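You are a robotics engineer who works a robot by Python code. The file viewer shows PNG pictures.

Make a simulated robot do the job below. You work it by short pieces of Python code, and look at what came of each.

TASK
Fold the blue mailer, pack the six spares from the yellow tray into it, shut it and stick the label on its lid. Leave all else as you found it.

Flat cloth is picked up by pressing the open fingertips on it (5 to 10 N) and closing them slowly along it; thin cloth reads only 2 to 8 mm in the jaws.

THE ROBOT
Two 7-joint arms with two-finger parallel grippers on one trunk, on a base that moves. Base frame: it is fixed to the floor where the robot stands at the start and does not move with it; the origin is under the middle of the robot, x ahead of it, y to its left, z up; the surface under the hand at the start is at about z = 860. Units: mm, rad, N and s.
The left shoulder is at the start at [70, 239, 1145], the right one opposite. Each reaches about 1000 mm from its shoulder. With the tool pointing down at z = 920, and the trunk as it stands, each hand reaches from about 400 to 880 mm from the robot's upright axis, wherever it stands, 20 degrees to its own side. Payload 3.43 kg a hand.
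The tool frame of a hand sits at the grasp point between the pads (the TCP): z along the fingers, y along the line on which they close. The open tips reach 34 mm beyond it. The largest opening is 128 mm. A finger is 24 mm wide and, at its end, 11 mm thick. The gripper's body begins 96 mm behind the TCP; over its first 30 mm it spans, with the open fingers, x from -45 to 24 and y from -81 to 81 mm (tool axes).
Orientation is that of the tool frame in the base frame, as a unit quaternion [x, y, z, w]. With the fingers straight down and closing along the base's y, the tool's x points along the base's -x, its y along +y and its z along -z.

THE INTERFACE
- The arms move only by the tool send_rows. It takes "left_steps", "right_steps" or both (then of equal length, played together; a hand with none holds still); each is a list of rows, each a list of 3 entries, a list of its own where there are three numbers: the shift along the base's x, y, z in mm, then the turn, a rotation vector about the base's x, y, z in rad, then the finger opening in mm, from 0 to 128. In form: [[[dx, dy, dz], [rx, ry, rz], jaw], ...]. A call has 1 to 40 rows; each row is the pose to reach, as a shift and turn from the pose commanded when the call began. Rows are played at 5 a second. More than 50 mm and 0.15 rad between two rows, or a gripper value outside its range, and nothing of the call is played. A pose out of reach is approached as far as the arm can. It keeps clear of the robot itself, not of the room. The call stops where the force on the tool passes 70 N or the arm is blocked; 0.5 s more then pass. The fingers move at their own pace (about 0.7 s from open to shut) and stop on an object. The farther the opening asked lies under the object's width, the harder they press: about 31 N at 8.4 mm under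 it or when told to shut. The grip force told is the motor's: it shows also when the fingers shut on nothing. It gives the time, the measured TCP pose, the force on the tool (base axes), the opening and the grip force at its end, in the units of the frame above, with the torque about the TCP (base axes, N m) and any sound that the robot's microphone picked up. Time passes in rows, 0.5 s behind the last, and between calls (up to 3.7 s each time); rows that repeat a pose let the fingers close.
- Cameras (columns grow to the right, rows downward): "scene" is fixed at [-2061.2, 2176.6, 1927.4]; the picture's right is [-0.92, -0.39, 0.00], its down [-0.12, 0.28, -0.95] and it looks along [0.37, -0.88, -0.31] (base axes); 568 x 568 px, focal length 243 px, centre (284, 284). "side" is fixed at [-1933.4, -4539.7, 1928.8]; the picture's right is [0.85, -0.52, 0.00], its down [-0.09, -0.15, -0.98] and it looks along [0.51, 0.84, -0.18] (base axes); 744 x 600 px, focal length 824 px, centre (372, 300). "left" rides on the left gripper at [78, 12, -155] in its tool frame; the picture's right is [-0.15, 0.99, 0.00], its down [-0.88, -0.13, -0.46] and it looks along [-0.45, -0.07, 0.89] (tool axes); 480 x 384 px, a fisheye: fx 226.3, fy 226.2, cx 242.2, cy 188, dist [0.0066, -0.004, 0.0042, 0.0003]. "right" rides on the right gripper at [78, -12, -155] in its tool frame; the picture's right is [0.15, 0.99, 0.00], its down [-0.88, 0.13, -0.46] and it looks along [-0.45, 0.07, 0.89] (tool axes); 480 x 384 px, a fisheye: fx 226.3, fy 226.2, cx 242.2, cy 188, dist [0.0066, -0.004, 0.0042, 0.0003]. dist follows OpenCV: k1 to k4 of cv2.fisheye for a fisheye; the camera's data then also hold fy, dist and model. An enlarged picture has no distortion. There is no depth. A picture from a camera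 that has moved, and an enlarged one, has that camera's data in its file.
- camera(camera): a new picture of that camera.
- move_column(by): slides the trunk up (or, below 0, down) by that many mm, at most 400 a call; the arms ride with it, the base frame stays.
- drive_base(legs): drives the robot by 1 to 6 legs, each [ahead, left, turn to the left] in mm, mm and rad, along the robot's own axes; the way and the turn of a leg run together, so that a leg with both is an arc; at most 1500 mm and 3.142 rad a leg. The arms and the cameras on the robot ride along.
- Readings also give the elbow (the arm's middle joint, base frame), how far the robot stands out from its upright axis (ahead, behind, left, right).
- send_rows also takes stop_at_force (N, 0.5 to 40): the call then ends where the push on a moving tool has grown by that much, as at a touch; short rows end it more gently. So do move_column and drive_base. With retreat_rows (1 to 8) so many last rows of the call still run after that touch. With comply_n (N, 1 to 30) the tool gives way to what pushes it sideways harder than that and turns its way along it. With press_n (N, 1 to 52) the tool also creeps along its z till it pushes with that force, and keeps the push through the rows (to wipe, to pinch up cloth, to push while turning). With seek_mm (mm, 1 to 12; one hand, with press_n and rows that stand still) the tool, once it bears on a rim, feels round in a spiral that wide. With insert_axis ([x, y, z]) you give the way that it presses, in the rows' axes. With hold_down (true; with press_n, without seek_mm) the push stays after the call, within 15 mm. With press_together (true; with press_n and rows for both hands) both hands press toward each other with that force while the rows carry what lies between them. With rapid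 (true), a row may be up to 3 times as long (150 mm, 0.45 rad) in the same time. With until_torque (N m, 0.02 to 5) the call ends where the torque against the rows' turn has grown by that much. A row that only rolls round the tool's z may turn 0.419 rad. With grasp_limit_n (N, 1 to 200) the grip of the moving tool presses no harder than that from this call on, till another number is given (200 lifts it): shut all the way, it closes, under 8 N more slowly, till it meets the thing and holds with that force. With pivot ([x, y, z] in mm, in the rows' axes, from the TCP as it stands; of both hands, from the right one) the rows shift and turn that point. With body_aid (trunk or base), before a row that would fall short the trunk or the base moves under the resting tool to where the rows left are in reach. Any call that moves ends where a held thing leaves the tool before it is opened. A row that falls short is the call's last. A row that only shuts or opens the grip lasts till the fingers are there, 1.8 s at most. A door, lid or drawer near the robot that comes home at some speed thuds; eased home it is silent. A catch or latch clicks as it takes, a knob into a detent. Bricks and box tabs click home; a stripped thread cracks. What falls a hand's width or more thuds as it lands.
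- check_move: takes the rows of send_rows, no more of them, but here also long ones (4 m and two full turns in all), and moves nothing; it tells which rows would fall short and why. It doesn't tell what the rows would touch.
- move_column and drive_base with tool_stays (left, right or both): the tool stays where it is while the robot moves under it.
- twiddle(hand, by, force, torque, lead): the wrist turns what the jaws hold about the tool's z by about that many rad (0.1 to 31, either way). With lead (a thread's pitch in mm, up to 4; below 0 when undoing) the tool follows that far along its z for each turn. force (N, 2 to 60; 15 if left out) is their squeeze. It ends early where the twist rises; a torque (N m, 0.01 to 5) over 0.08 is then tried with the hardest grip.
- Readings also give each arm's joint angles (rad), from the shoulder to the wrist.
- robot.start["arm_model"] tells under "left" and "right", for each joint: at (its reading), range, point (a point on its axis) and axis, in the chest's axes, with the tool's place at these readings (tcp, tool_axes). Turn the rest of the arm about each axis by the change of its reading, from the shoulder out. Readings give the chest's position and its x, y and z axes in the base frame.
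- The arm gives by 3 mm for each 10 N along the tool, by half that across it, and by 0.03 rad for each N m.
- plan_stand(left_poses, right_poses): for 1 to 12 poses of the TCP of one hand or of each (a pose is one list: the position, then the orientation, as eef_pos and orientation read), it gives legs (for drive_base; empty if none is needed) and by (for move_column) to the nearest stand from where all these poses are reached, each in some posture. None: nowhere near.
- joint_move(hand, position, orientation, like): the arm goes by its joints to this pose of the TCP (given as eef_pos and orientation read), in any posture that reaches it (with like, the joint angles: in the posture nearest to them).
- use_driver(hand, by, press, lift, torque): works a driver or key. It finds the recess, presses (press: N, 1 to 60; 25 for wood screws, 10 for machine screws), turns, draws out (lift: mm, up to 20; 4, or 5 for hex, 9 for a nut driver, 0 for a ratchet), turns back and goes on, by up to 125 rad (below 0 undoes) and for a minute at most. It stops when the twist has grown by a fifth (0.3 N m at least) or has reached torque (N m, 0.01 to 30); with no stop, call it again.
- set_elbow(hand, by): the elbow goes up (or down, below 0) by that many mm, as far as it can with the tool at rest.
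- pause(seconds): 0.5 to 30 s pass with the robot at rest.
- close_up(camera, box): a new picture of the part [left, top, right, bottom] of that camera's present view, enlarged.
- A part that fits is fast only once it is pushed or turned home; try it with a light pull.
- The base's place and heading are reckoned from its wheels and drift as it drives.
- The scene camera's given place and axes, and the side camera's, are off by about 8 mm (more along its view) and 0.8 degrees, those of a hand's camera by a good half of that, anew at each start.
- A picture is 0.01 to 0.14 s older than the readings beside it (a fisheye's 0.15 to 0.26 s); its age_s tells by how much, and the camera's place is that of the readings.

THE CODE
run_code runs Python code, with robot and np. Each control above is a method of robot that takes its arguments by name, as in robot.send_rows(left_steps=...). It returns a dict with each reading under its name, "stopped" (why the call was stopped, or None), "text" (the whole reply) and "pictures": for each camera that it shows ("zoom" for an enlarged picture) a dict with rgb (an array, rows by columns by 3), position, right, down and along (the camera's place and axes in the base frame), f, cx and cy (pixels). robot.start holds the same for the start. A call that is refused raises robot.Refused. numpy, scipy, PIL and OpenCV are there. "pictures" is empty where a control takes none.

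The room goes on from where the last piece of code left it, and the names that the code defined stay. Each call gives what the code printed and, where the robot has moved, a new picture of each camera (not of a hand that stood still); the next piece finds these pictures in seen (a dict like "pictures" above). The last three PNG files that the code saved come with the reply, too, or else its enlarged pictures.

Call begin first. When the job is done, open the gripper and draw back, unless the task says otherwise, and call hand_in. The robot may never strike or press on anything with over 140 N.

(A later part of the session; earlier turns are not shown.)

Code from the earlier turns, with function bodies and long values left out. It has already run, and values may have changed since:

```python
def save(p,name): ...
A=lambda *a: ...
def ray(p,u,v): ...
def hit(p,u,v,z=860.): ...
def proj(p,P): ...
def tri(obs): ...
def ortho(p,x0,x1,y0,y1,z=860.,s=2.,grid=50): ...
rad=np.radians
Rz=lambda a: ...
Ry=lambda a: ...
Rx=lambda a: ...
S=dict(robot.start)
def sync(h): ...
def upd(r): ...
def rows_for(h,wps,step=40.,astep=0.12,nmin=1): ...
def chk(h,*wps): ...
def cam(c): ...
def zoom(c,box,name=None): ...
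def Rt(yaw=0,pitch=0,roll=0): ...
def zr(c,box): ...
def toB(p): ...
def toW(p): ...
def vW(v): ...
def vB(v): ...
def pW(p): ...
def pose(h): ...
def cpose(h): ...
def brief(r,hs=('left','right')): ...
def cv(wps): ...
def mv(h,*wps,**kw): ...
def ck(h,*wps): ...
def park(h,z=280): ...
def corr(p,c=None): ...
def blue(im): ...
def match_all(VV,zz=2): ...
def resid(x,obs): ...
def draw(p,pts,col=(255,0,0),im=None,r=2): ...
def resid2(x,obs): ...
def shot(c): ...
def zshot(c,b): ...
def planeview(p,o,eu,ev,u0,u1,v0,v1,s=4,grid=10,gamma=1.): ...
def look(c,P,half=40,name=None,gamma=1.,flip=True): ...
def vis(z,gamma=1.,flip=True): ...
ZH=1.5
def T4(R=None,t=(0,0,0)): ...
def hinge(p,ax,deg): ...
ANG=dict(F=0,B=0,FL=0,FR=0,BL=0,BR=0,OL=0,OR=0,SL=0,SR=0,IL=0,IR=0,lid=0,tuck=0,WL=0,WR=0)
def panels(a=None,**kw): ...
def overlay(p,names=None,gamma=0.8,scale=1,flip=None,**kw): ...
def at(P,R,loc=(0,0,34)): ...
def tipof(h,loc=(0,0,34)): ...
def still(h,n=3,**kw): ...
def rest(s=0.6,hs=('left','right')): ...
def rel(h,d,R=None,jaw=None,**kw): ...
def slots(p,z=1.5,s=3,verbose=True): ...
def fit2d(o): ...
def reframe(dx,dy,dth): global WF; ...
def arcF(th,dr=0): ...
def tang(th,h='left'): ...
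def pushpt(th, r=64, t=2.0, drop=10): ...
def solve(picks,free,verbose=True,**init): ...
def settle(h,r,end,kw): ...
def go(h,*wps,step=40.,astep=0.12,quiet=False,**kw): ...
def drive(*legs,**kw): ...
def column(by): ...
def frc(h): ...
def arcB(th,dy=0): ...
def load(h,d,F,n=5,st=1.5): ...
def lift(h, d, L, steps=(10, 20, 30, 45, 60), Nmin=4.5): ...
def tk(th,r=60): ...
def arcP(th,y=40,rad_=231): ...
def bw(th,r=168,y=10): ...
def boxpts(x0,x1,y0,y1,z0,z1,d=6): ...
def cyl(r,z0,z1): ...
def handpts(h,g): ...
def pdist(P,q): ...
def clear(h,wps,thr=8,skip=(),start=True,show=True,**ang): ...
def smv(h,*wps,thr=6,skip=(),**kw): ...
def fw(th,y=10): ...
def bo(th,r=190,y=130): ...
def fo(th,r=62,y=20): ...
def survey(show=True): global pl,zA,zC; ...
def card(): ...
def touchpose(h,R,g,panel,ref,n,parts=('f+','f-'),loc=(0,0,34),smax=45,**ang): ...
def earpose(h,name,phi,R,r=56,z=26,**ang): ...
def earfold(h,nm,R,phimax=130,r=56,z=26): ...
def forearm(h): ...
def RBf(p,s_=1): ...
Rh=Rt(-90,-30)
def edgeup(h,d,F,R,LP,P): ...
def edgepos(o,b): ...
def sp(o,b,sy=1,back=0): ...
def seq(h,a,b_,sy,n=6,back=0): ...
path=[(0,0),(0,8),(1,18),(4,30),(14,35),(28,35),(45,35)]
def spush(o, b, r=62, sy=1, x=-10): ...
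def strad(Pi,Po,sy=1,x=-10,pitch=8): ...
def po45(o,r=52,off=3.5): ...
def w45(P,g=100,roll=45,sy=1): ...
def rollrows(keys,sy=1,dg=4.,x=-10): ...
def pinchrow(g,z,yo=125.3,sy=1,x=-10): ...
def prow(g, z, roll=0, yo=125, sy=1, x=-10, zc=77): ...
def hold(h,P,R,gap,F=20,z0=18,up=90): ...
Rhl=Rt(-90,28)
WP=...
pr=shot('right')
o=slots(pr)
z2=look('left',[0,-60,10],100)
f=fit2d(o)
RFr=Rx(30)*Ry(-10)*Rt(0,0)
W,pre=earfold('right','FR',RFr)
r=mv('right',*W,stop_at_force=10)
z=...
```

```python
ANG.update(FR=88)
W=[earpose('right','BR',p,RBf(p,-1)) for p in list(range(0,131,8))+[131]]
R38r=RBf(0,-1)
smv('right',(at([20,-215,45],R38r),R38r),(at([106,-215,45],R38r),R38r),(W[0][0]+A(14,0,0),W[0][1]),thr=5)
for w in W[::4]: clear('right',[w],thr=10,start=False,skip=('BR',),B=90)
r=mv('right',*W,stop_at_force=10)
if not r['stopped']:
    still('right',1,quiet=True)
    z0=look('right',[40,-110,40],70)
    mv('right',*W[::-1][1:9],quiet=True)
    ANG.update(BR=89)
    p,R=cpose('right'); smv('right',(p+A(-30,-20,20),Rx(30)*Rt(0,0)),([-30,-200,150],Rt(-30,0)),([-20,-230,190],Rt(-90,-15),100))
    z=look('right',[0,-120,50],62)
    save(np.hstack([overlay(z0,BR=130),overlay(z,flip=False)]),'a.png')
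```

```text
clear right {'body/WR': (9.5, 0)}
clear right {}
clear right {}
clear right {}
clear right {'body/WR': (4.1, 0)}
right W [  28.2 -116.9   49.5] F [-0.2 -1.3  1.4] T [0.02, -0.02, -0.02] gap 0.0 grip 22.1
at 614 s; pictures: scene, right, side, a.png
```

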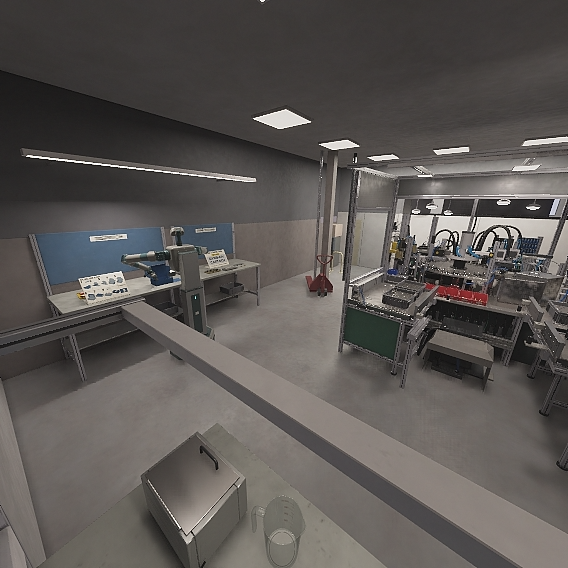

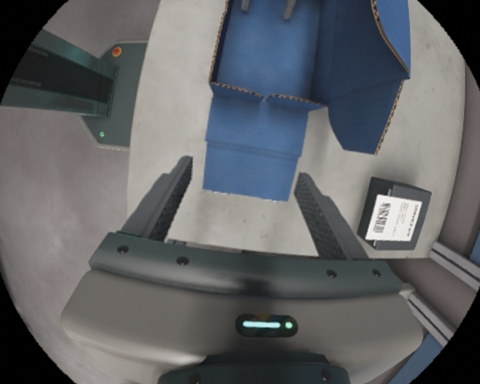

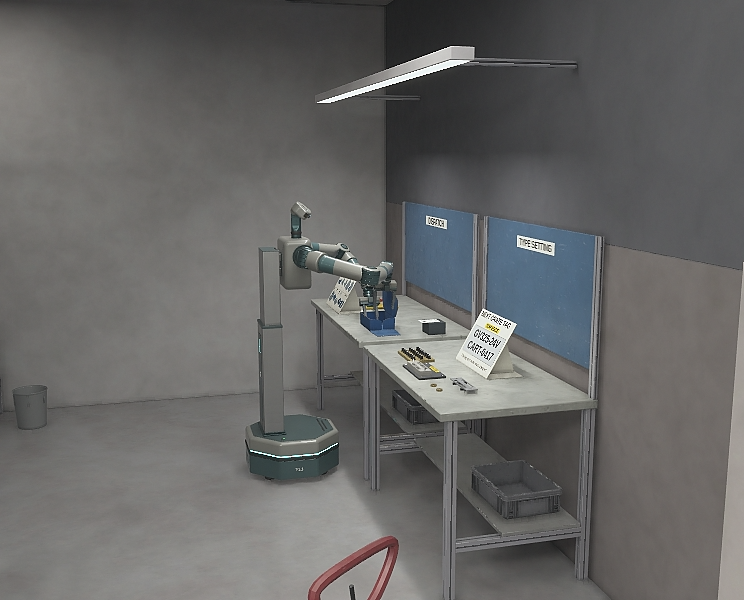

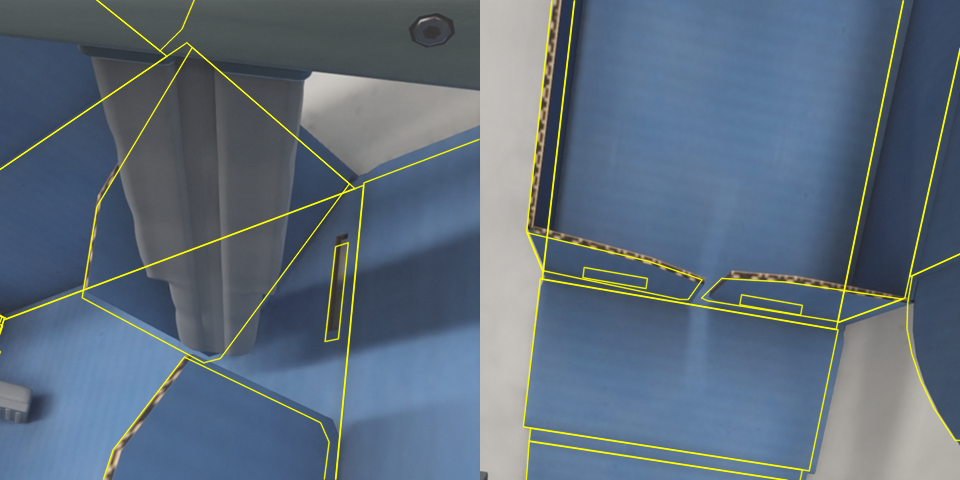

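```python
ANG.update(BR=91,B=88)
Rl=Rx(2.2)*Rt(0,0); LP=(0,-40,34)
smv('right',([-20,-240,170],Rl,80),(at([-4,-292,60],Rl,LP),Rl),(at([-4,-290,10],Rl,LP),Rl),thr=5)
z=look('right',[0,-250,0],70); save(overlay(z),'a.png')
edgeup('right',[0,1,0],8.5,Rl,LP,[-4,-290])
pS0,_=cpose('right')
for a,b in zip(path[:-1],path[1:]):
    seq('right',a,b,-1)
    if -frc('right')[1]<0.8 and b[0]<20: print('lost');break
z=look('right',[0,-170,50],80); save(overlay(z,OR=b[0],SR=b[1]),'b.png')
```

```text
right W [  -4.6 -250.5   35.9] F [-0.2  0.3  1. ] T [-0.04, -0.01, -0.05] gap 80.1 grip 0.0
STOPPED stopped in row 9 (right hand): the force on the tool changed by as much as was asked; the commanded pose now lies on the row's line, as far along as the tool got
down [  -4.6 -289.1    0.3]
right W [  -4.2 -239.    35.2] F [ 1.3 -2.4  0.5] T [-0.12, -0.0, 0.02] gap 80.5 grip 0.9
STOPPED stopped in row 13 (right hand): the force on the tool changed by as much as was asked; the commanded pose now lies on the row's line, as far along as the tool got
edge [  -4.  -277.9   -0.1]
right W [  -4.4 -237.4   36.3] F [ -0.7 -10.7   2. ] T [-0.23, -0.03, 0.06] gap 81.8 grip 3.7
(0, 8) [  0.5 -10.3   0. ] [  -5.1 -275.8    9.9]
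(1, 18) [ 1.4 -8.9  1.5] [  -4.5 -271.8   29.3]
(4, 30) [ 0.8  0.2 -1.3] [  -5.2 -257.6   49.2]
lost
at 634 s; pictures: scene, right, side, a.png, b.png
```

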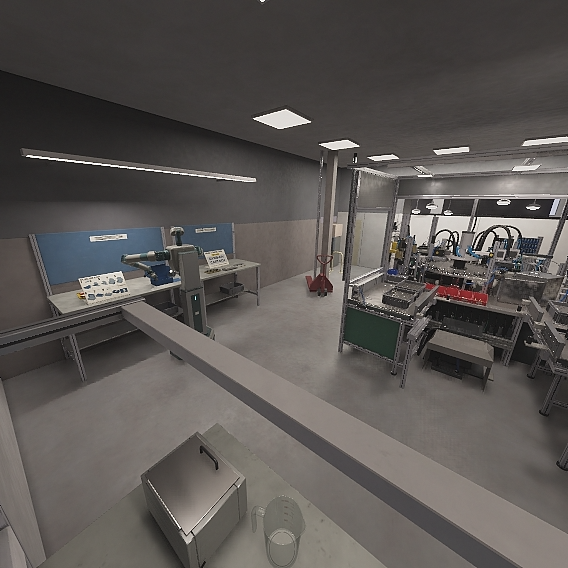

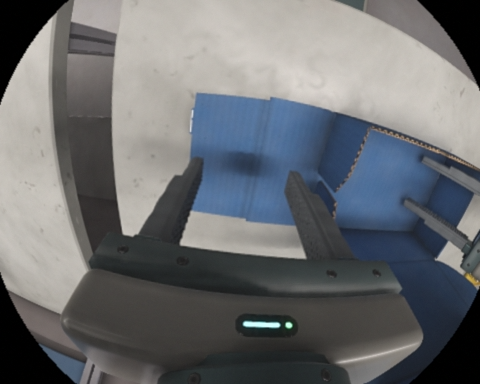

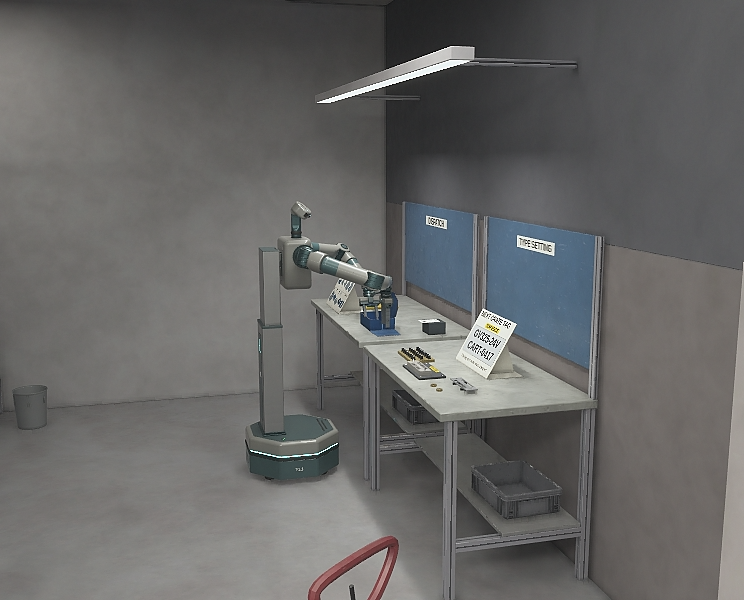

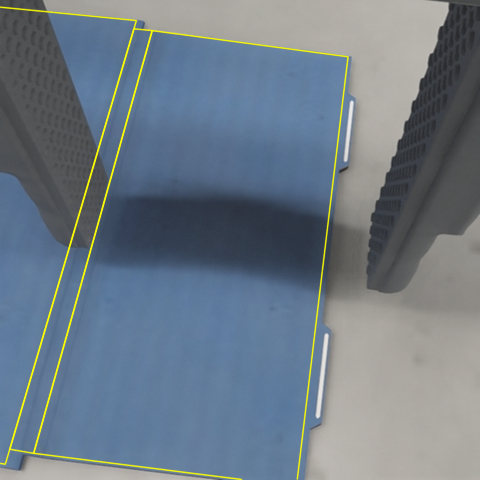

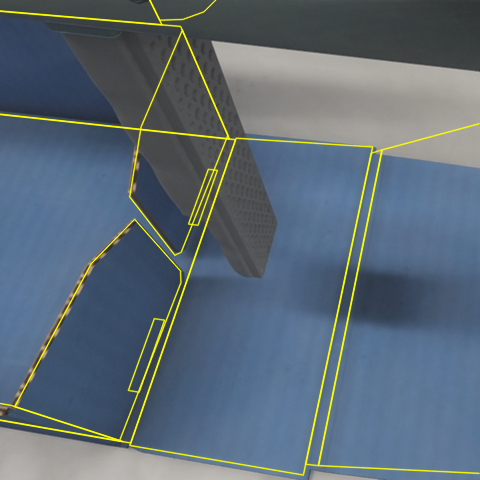

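```python
mv('right',(at([-4,-300,60],Rl,LP),Rl),quiet=True)
z=look('right',[0,-245,10],75); save(np.hstack([overlay(z,['OR','SR','IR'],OR=0,SR=s_,flip=False) for s_ in (0,12)]),'b.png')
```

```text
at 635 s; pictures: scene, right, side, b.png
```

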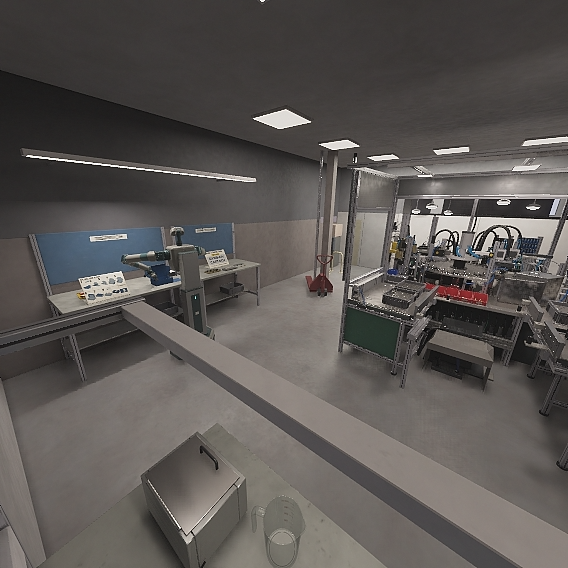

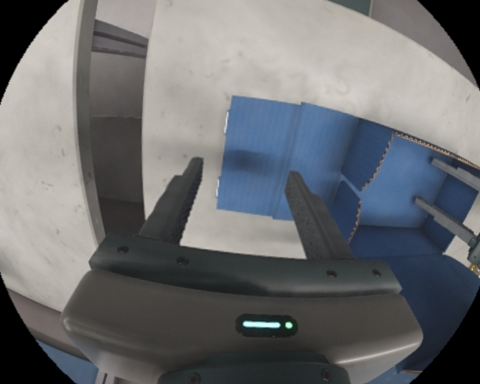

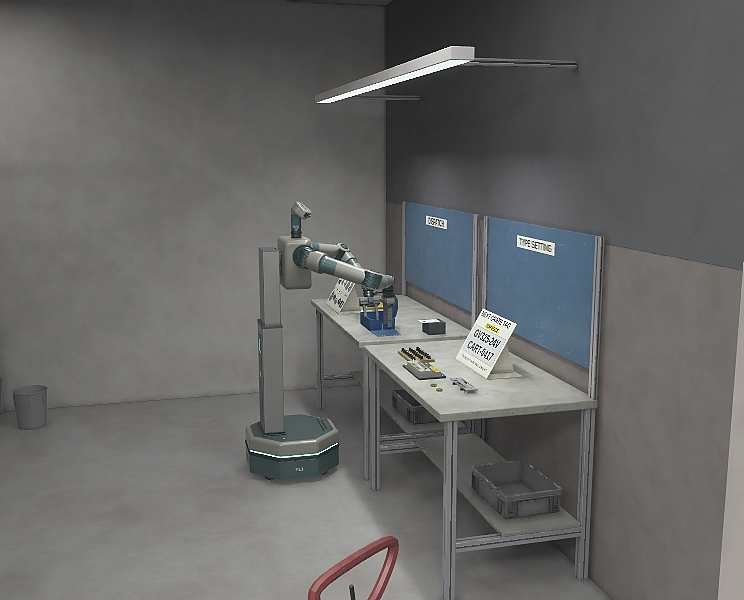

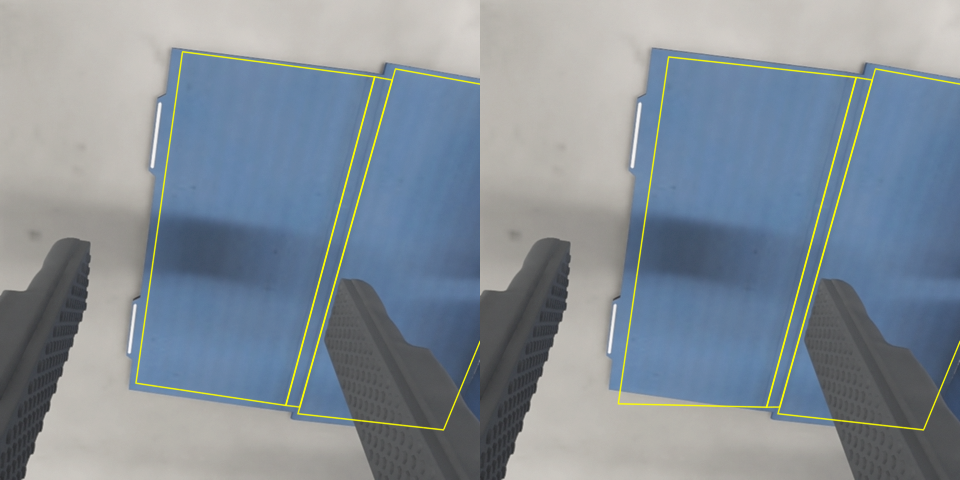

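```python
Rl=Rx(1.7)*Rt(0,0); LP=(0,-50,34)
smv('right',(at([-4,-292,40],Rl,LP),Rl,100),(at([-4,-290,10],Rl,LP),Rl),thr=4)
edgeup('right',[0,1,0],10.5,Rl,LP,[-4,-290])
pS0,_=cpose('right'); t0=tipof('right',LP)
def small(th,dr): return (pS0+A(0,78-(78-dr)*np.cos(rad(th)),(78-dr)*np.sin(rad(th))),None)
r=mv('right',*[small(t,min(2,t/20)) for t in np.arange(3,61,3)]); print(tipof('right',LP))
z=look('right',[0,-220,40],80); save(overlay(z,['OR','SR','IR'],OR=0,SR=60,flip=False),'b.png')
```

```text
right W [  -3.5 -240.2   35.2] F [0.8 1.1 0.5] T [-0.02, -0.02, -0.03] gap 100.2 grip 0.0
STOPPED stopped in row 9 (right hand): the force on the tool changed by as much as was asked; the commanded pose now lies on the row's line, as far along as the tool got
down [  -3.6 -289.2   -0.3]
right W [  -3.6 -227.3   35.9] F [-0.2 -1.9  0.6] T [-0.07, -0.01, 0.04] gap 100.5 grip 1.6
STOPPED stopped in row 13 (right hand): the force on the tool changed by as much as was asked; the commanded pose now lies on the row's line, as far along as the tool got
edge [  -3.6 -276.6    0.9]
right W [  -3.8 -226.7   36.8] F [  1.  -10.9   0.4] T [-0.35, 0.02, 0.05] gap 101.9 grip 5.3
right W [  -3.3 -181.9  104.5] F [ 0.4 -4.8  8.6] T [-0.59, 0.04, -0.05] gap 100.9 grip 2.6
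[  -3.7 -231.8   70.2]
at 652 s; pictures: scene, right, side, b.png
```

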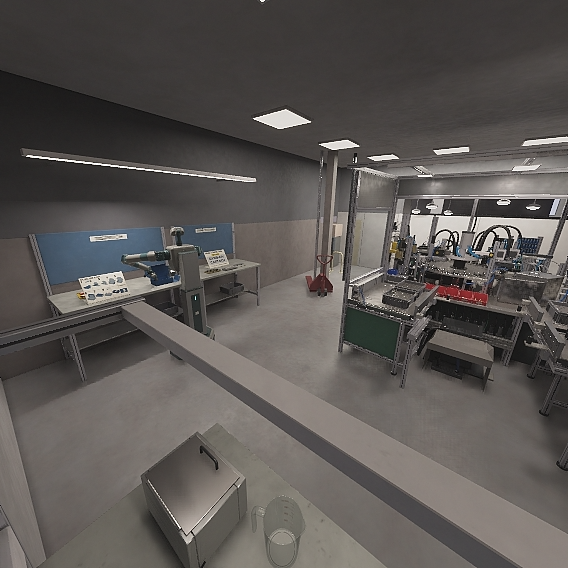

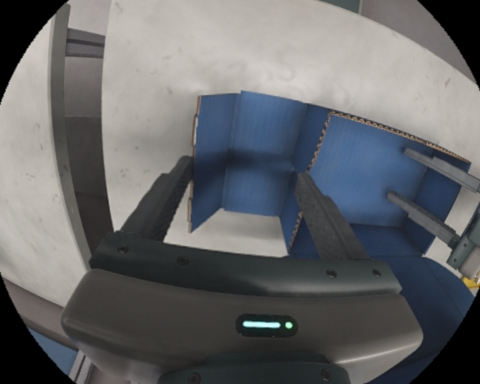

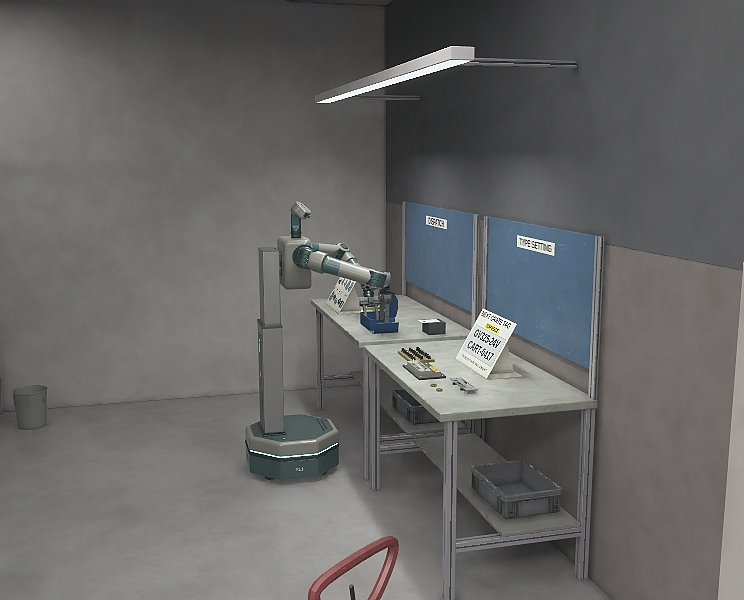

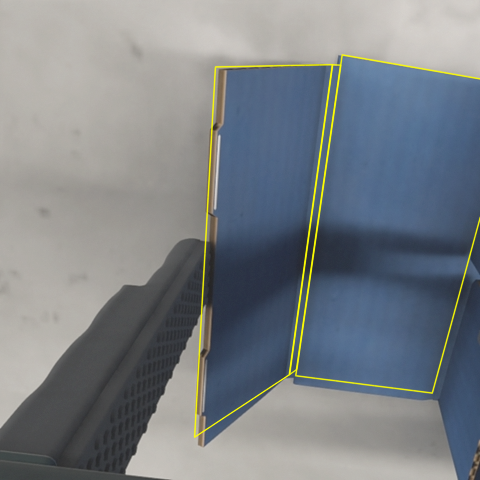

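```python
mv('right',(at([-4,-240,72],Rl,LP),Rl),(at([-4,-265,72],Rl,LP),Rl),(at([-4,-290,110],Rl,LP),Rl),step=6)
z=look('right',[0,-210,30],75); save(np.hstack([overlay(z,['OR','SR','IR','FR','BR'],OR=0,SR=s_,flip=False) for s_ in (35,50)]),'b.png')
```

```text
right W [  -3.7 -241.7  146.5] F [0.3 0.1 0.1] T [-0.0, -0.03, 0.01] gap 100.3 grip 0.1
at 655 s; pictures: scene, right, side, b.png
```

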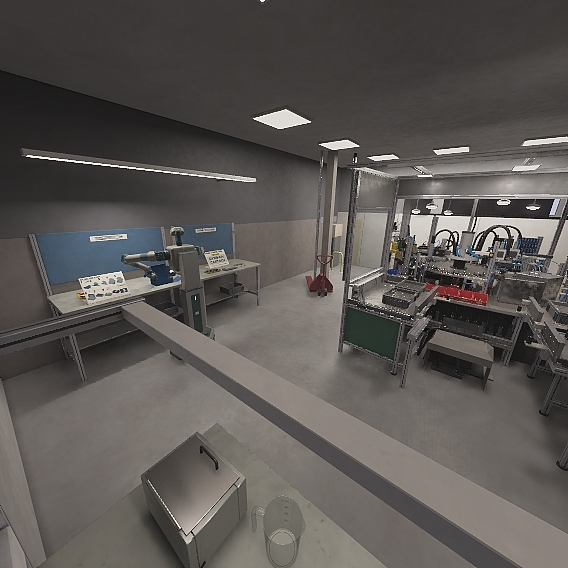

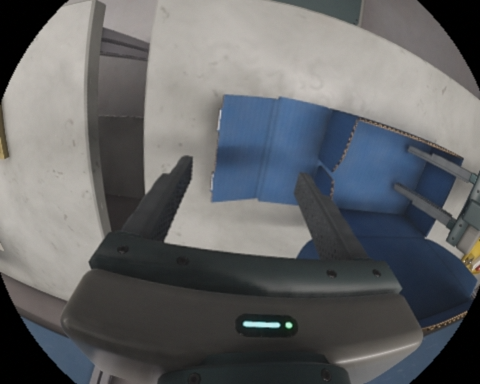

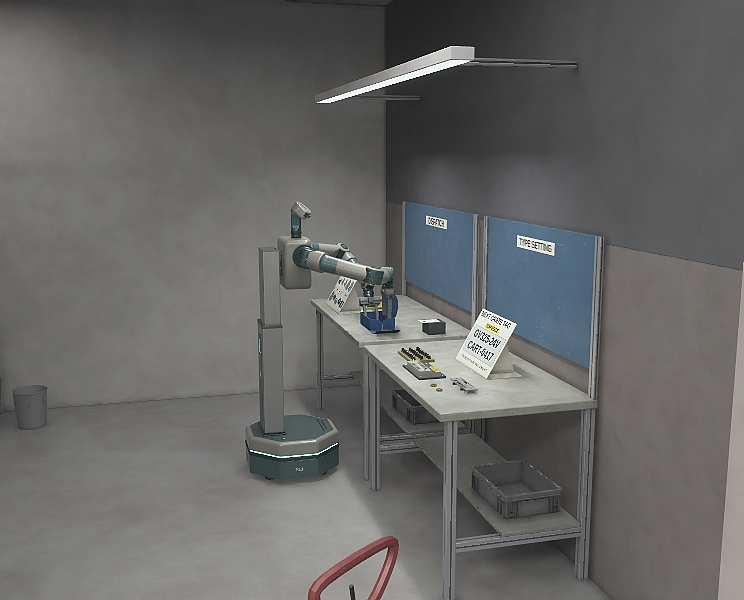

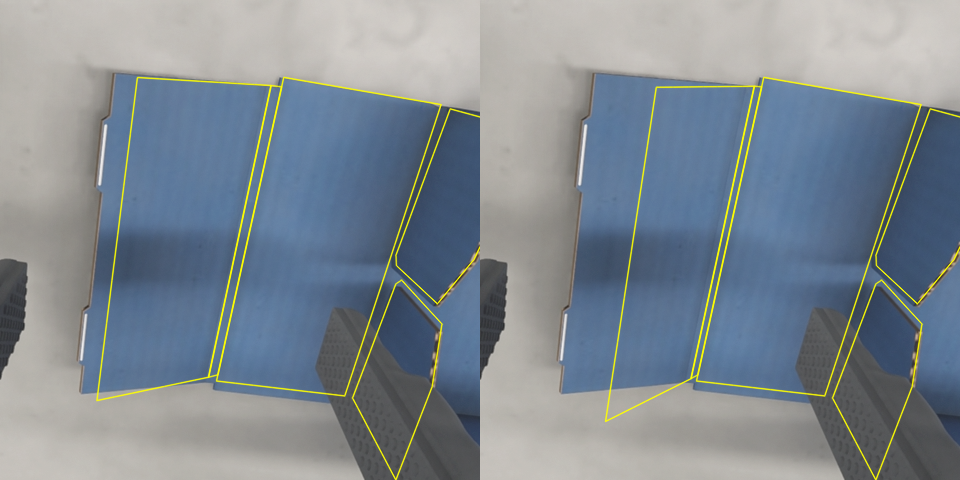

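```python
ANG.update(OR=0,SR=25)
Rl=Ry(-4)*Rt(0,0); LP=(0,-35,34)
def ep(o,b,ov=14,dy=0):
    e=edgepos(o,b); return (at([-6,-(122+e[0]+1.5*np.sin(rad(o+b))+dy),ZH+e[1]-ov],Rl,LP),Rl)
smv('right',(at([-6,-285,70],Rl,LP),Rl,70),(at([-6,-283,22],Rl,LP),Rl),thr=4)
r=mv('right',*[ep(0,b) for b in range(25,56,5)],stop_at_force=8)
for a,b in (((0,55),(15,58)),((15,58),(30,58)),((30,58),(42,55))):
    if r['stopped']: break
    r=mv('right',*[ep(*(A(a)+(A(b)-A(a))*t)) for t in np.linspace(0,1,7)[1:]],stop_at_force=8)
z=look('right',[0,-160,70],85); save(overlay(z,['OR','SR','IR','FR','BR','WR'],OR=42,SR=55,flip=False),'b.png')
```

```text
right W [  -7.5 -209.    87.1] F [-0.3 -1.9  1.9] T [-0.11, 0.01, -0.02] gap 70.7 grip 0.8
right W [  -7.  -184.8  117.6] F [-1.3 -1.1  0.4] T [-0.02, 0.0, -0.03] gap 70.5 grip 0.6
right W [  -6.9 -157.   138.7] F [-0.2 -1.1 -0.3] T [-0.04, -0.03, 0.02] gap 70.5 grip 0.6
right W [  -9.6 -135.8  150.7] F [ 0.1 -0.8 -1.1] T [-0.04, -0.02, 0.03] gap 70.4 grip 0.4
at 666 s; pictures: scene, right, side, b.png
```

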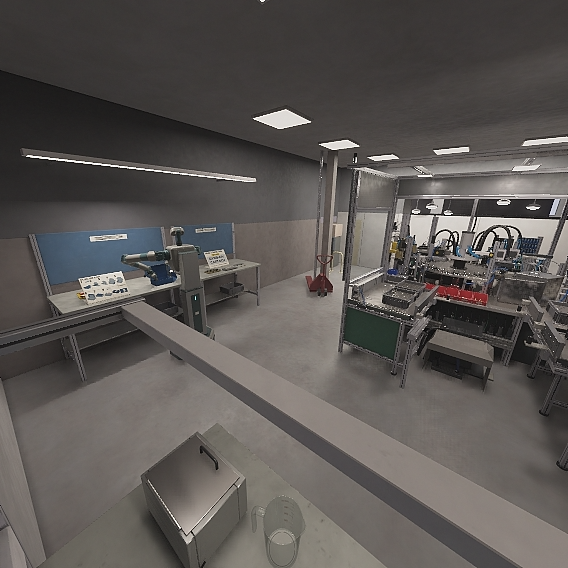

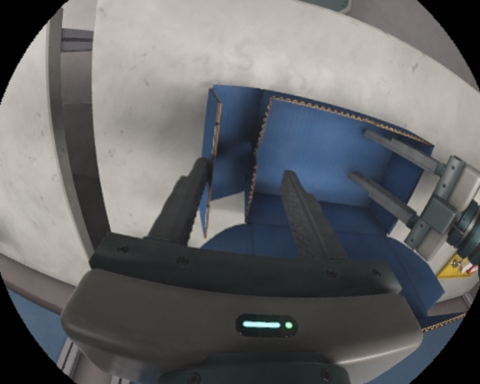

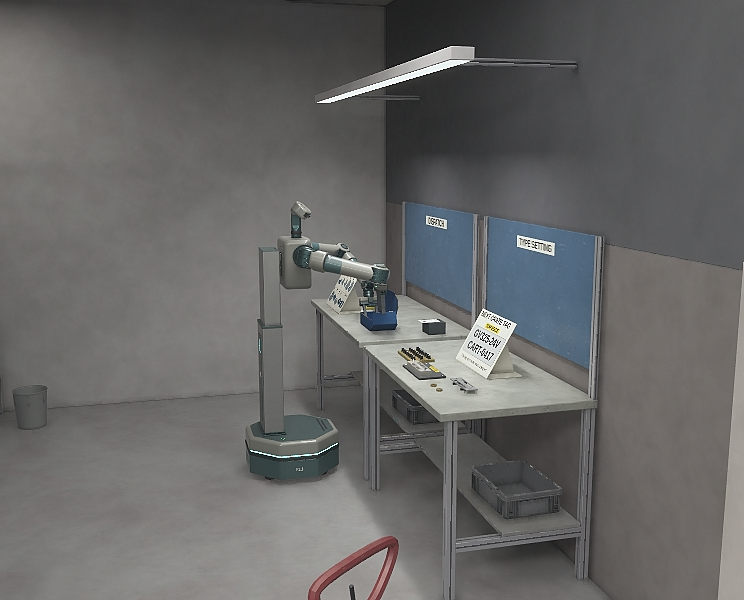

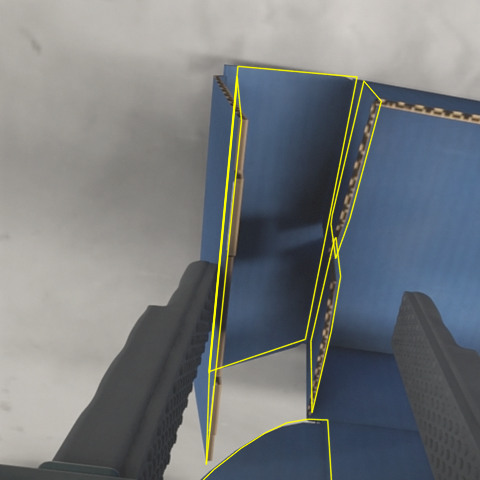

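```python
Rl=Ry(-9)*Rt(0,0)
ks=[(48,60,66),(55,60,65),(62,60,64),(68,60,64),(73,63,63),(76,70,62),(77,78,62),(77,86,62),(77,92,62)]
WP=[(at(spush(o,b,r_,-1,-10),Rl,LP),Rl) for o,b,r_ in ks]
clear('right',WP,thr=14,skip=('OR','SR','IR'))
r=mv('right',*WP,step=6,stop_at_force=7)
z0=look('right',[0,-120,70],80)
mv('right',*[(w[0]+A(0,-6,4),w[1]) for w in WP[::-1][1:]],(at([-10,-185,125],Rl,LP),Rl),step=7,quiet=True)
mv('right',(at([-10,-215,160],Rl,LP),Rl),quiet=True)
z=look('right',[0,-140,60],75)
save(np.hstack([overlay(z0,OR=77,SR=92,flip=False),overlay(z,OR=45,SR=85,flip=False)]),'a.png')
```

```text
clear right {'body/tuck': (-1.3, 0)}
right W [-15.  -43.3 123.2] F [-0.6  0.1  1.6] T [-0.09, -0.01, 0.02] gap 70.3 grip 0.5
at 677 s; pictures: scene, right, side, a.png
```

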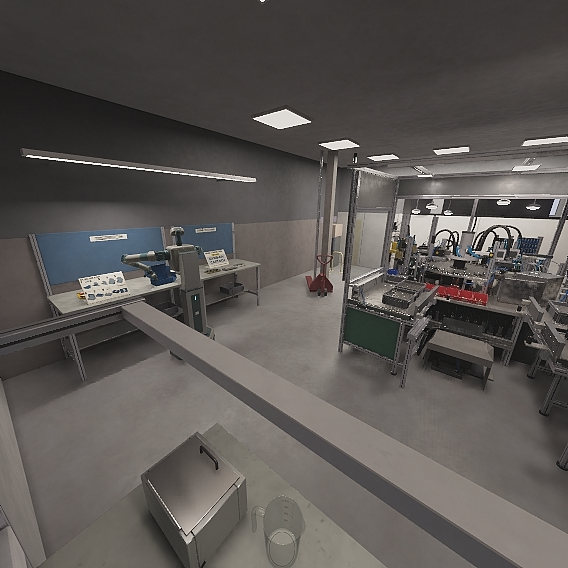

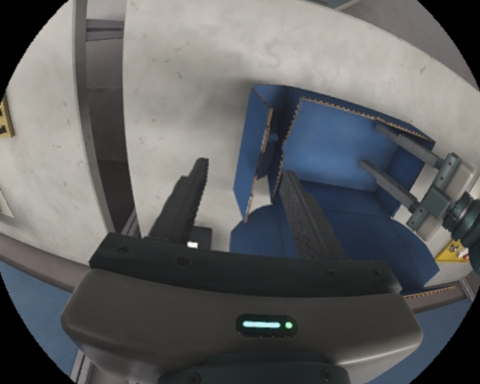

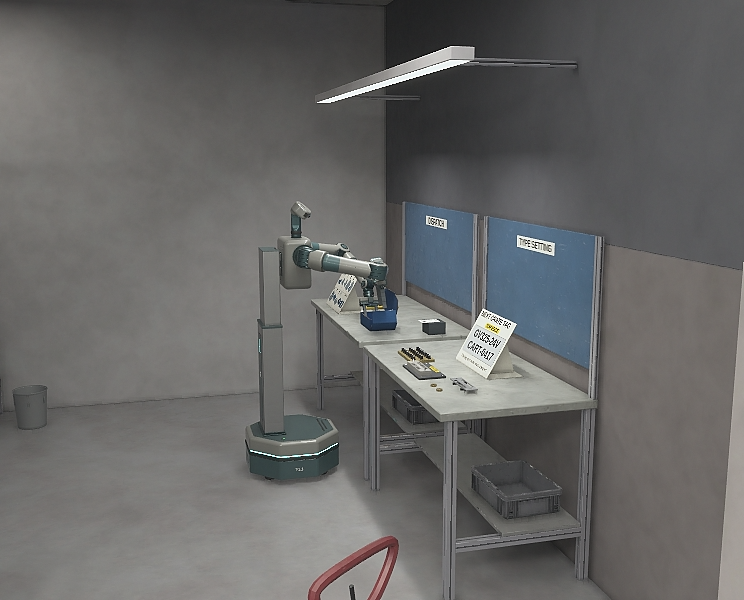

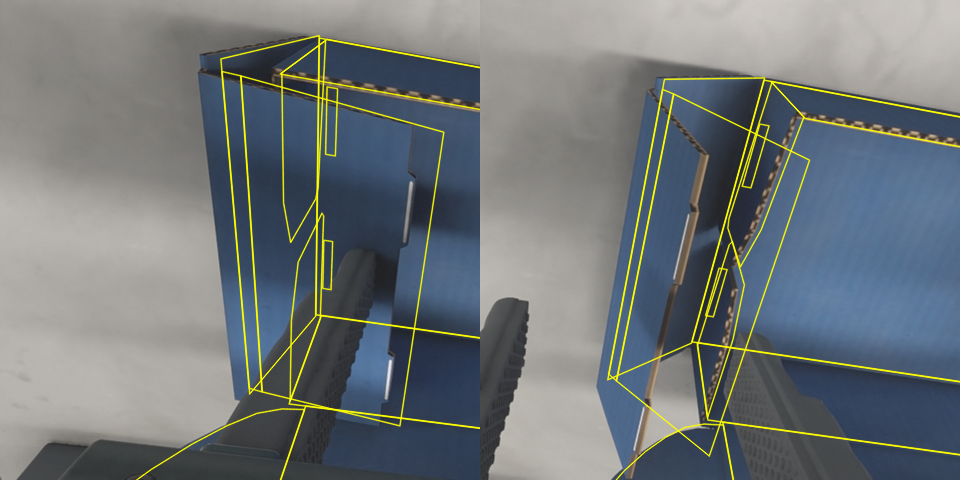

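```python
s_=solve([(z,177,77,'OR',1),(z,225,155,'IR',1),(z,117,385,'OR',2),(z,284,77,'OR',0),(z,319,114,'F',1)],['dx','dy','OR','SR','F'],OR=42,SR=65)
ANG.update(OR=s_['OR'],SR=s_['SR'])
smv('right',([-20,-230,200],Rt(-50,0)),([-10,-250,230],Rt(-90,-20),100))
z=look('right',[60,-110,200],85); z2=look('right',[0,-130,60],70)
save(np.hstack([overlay(z,flip=False),overlay(z2,flip=False)]),'a.png')
```

```text
{'dx': 0.5, 'dy': -2.2, 'OR': 44.1, 'SR': 56.7, 'F': 88.9} res [-0.6  1.4 -0.1  0.7  4.8 -6.6 -4.5  0.8  0.9  0.3]
at 681 s; pictures: scene, right, side, a.png
```

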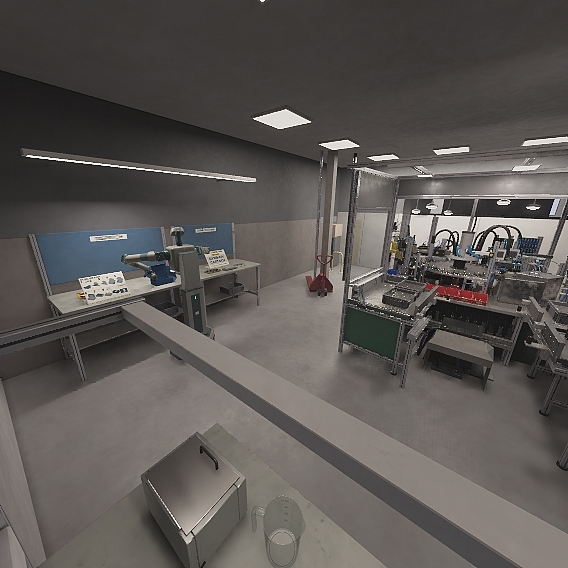

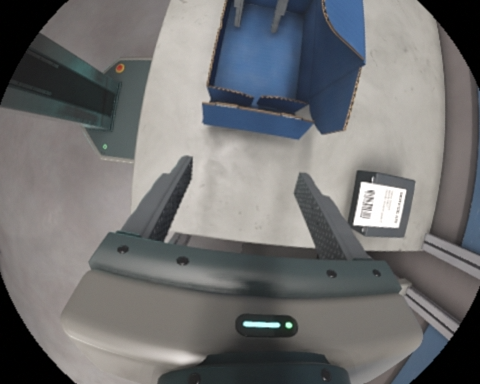

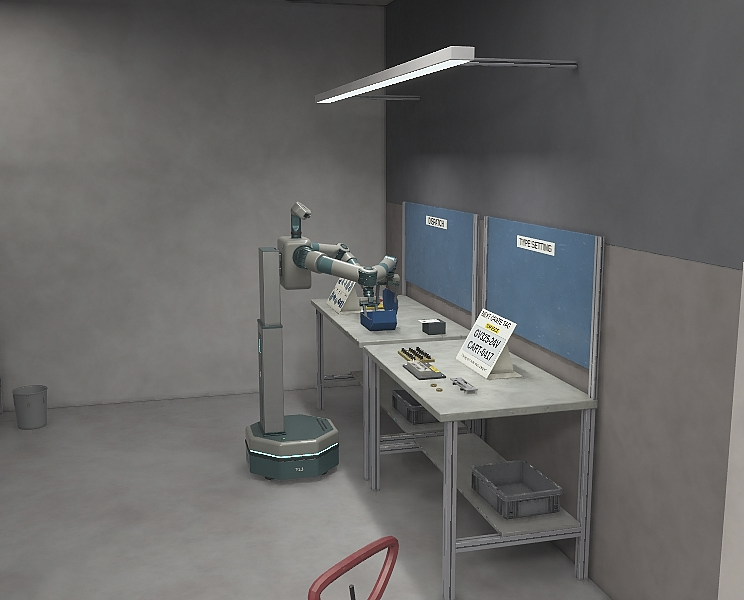

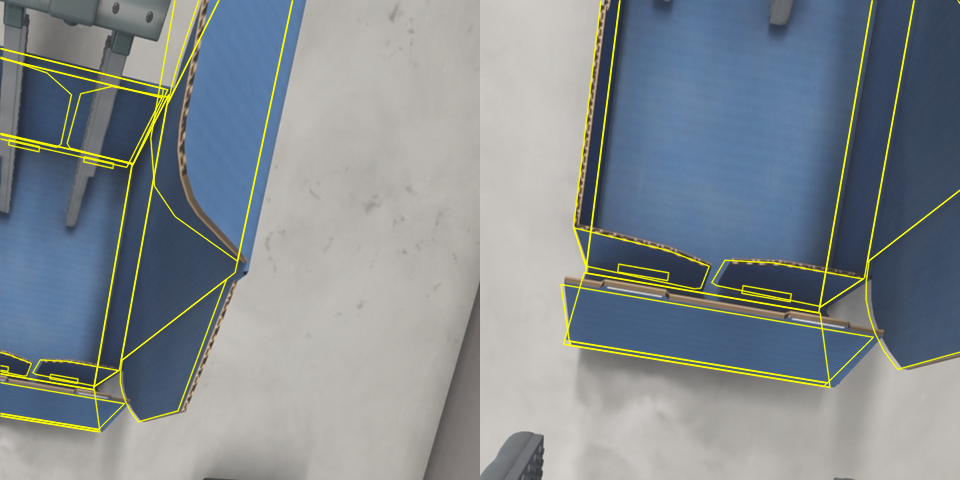

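```python
ANG.update(tuck=54,lid=0.5,F=89); reframe(0.3,-1,0); card()
def w56(P,g=120): return w45(P,g,56,-1)
P1=po45(ANG['OR'],52,13)
pre=[([-20,-260,220],Rt(-45,0),120),([-20,-280,190],Rx(30)*Rt(0,8)),w56(P1+A(60,42))]
clear('right',pre+[w56(P1)],thr=15)
for o in (50,60,70,80,88): clear('right',[w56(po45(o))],thr=15,start=False,OR=o)
smv('right',*pre)
r=mv('right',w56(P1),step=8,stop_at_force=6)
ims=[vis(look('right',[0,-130,70],80))]
for os_ in ((44,52,60),(68,76,82),(86,88)):
    if r['stopped']: break
    r=mv('right',*[w56(po45(o,off=3)) for o in os_],step=4,stop_at_force=8)
ims.append(overlay(look('right',[0,-100,90],80),['OR','SR','IR','F','B'],OR=88))
save(np.hstack(ims),'a.png'); print(tipof('right',(0,-60,34)))
```

```text
frame [ 712.7 -189.8  860. ] -16.15
clear right {'f-/OR': (11.2, 3)}
clear right {'f-/OR': (1.5, 0), 'f-/SR': (8.3, 0)}
clear right {'f-/OR': (1.3, 0), 'f-/SR': (11.9, 0)}
clear right {'f-/OR': (1.0, 0)}
clear right {'f-/FR': (11.1, 0), 'f-/OR': (0.8, 0)}
clear right {'f-/FR': (3.9, 0), 'f-/BR': (10.4, 0), 'f-/OR': (0.6, 0)}
right W [ -15.2 -163.    98.5] F [-0.1 -0.3  0.2] T [-0.03, 0.02, -0.04] gap 120.1 grip 0.1
right W [ -13.8 -146.2  113.8] F [-0.7 -1.3 -2.2] T [-0.02, -0.03, -0.01] gap 120.8 grip 0.9
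right W [ -13.6 -126.1  121.5] F [-0.8 -0.9 -0.2] T [-0.11, -0.01, 0.04] gap 120.7 grip 0.9
right W [ -13.4 -120.4  120. ] F [ 1.3 -2.3 -1. ] T [-0.13, -0.09, -0.01] gap 120.7 grip 1.5
[  -8.6 -126.5   51.5]
at 694 s; pictures: scene, right, side, a.png
```

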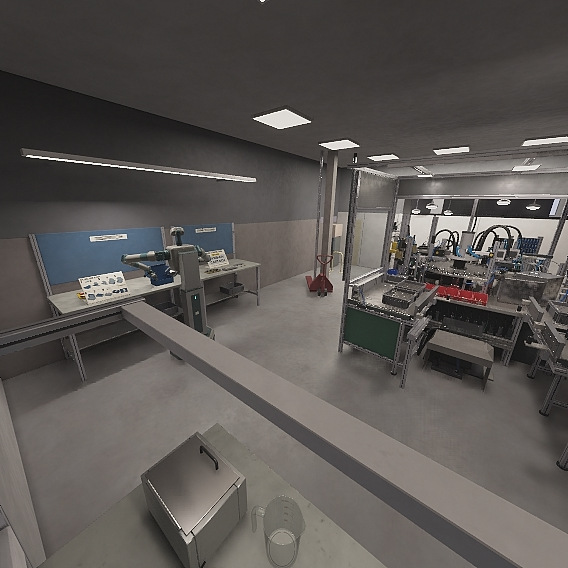

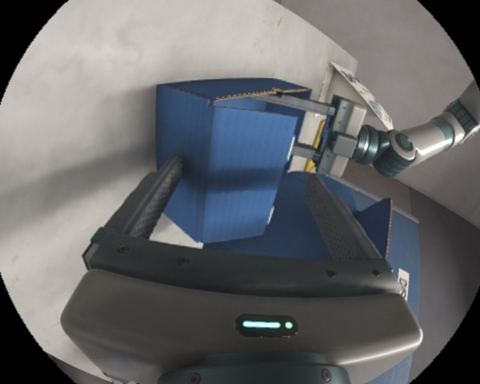

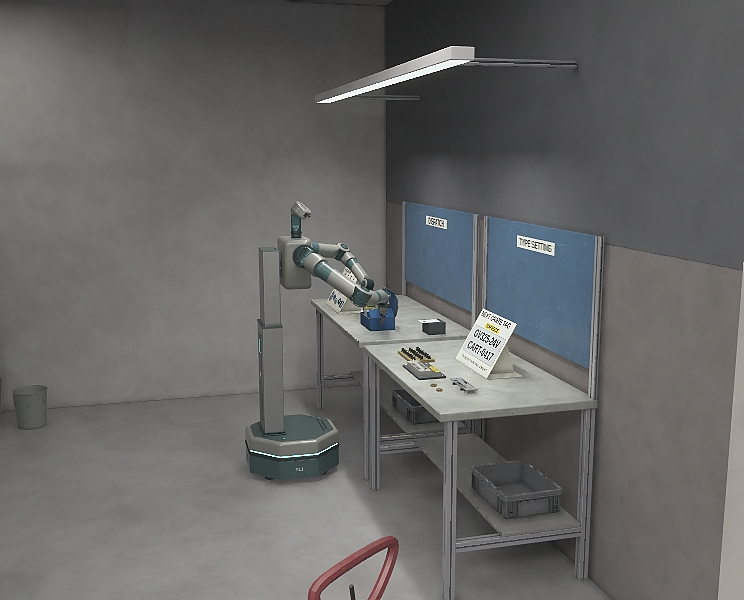

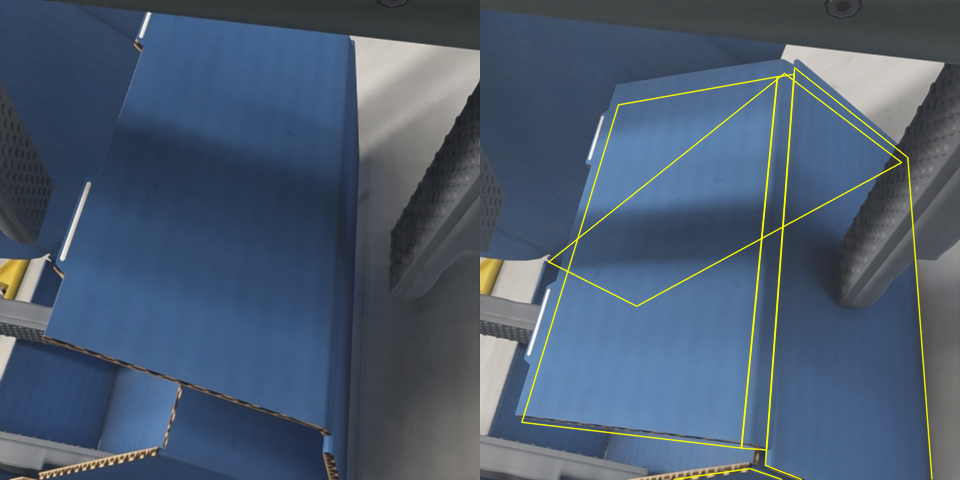

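```python
Po=po45(88,off=3); d56=A(-np.cos(rad(56)),np.sin(rad(56)))
K=[(Po+120*d56,Po),(Po+80*d56,Po),((72,106),(126.5,53)),((63,90),(126,53)),((61,73),(125.7,50)),((64,57),(125.7,45)),((76,39),(125.7,35))]
clear('right',rollrows(K,-1),thr=15,skip=('OR','SR','IR','FR','BR'))
r=mv('right',*rollrows(K[:3],-1),step=8,astep=0.06,stop_at_force=10)
ims=[vis(look('right',[0,-100,70],80))]
if not r['stopped']:
    r=mv('right',*rollrows(K[2:5],-1),step=6,astep=0.05,stop_at_force=10); ims.append(vis(look('right',[0,-100,70],80)))
if not r['stopped']:
    r=mv('right',*rollrows(K[4:],-1),step=6,astep=0.05,stop_at_force=12); ims.append(vis(look('right',[0,-100,50],80)))
save(np.hstack(ims),'a.png')
```

```text
clear right {}
right W [ -14.2 -122.6  103.4] F [-0.2 -0.4  1.5] T [0.05, 0.0, 0.03] gap 76.1 grip 0.0
right W [ -15.  -106.1   95. ] F [ 0.6 -0.6  1.7] T [0.07, 0.04, -0.02] gap 69.4 grip 0.0
right W [ -15.4 -102.4   70.4] F [-0.6  0.3  1.6] T [0.07, 0.02, -0.04] gap 50.3 grip 0.6
at 702 s; pictures: scene, right, side, a.png
```

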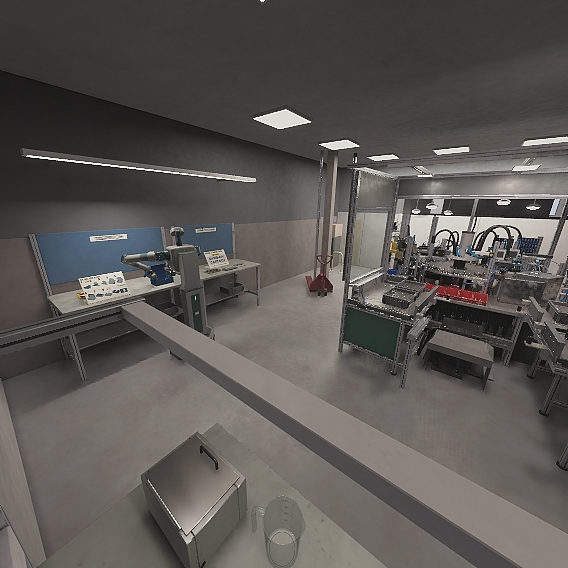

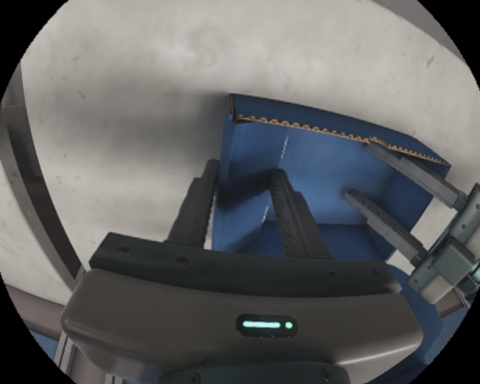

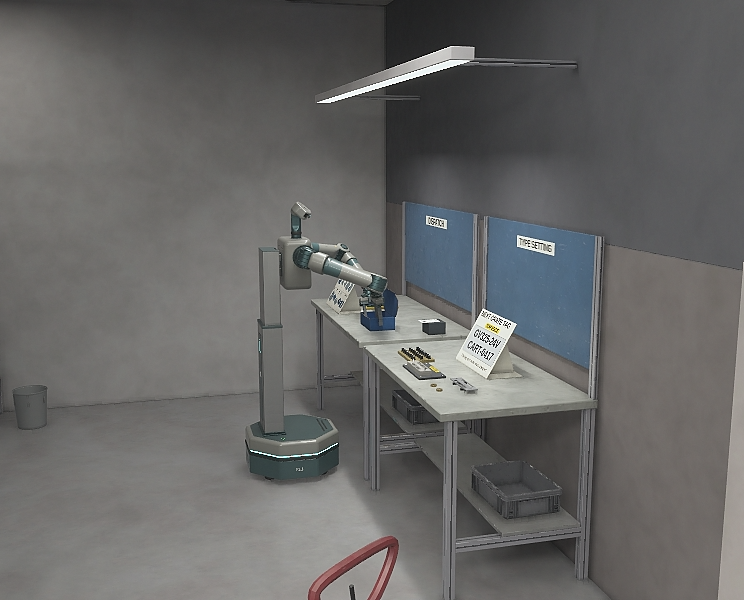

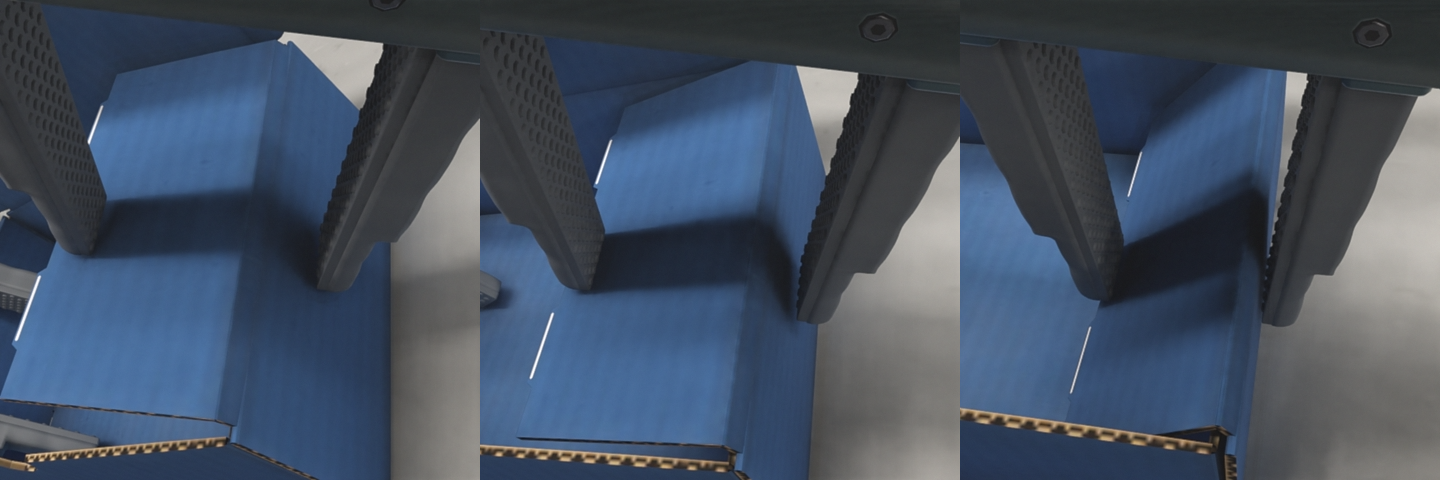

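```python
pr_=lambda g,z,roll,yo: prow(g,z,roll,yo,-1)
r=mv('right',pr_(46,31,3,126),pr_(42,27,0,126.5),pr_(38,22,-3,126.5),pr_(38,17,-6,126.5),step=4,astep=0.03,stop_at_force=12); print(tipof('right',(0,19,34)))
ims=[vis(look('left',[0,-110,20],40))]
if not r['stopped']:
    r=mv('right',pr_(32,17,-6,124.5),pr_(26,17,-5,124),pr_(20,17,-3,124),pr_(14,17,-1,123.5),pr_(10,17,0,123.5),(None,None,3),(None,None,None,3),step=4,astep=0.02)
    ims.append(vis(look('left',[0,-110,20],40)))
    if S['right_finger_gap']<11:
        mv('right',(None,None,7.0),(None,None,None,2)); r=rel('right',[0,0,-6],step=1.5,stop_at_force=15); still('right',2)
ims.append(vis(look('left',[0,-110,20],40)))
save(np.hstack(ims),'a.png')
```

```text
right W [ -14.5 -109.    48.9] F [0.9 1.6 0.3] T [0.06, -0.04, -0.03] gap 38.2 grip 0.8
[ -9.6 -93.5  13.5]
right W [ -14.9 -118.8   49.9] F [-3.1 -1.6 -1.6] T [-0.08, -0.06, -0.01] gap 8.4 grip 21.3
right W [ -14.9 -118.8   49.9] F [-1.  -0.5  0.4] T [-0.13, 0.01, 0.01] gap 8.4 grip 22.5
right W [ -14.9 -118.8   49.9] F [-3.8 -3.8 10.7] T [-0.14, 0.15, 0.05] gap 8.4 grip 22.1
right W [ -14.9 -118.8   49.8] F [-3.9 -4.9 13.5] T [-0.13, 0.09, 0.01] gap 8.4 grip 21.5
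at 709 s; pictures: scene, right, side, a.png
```

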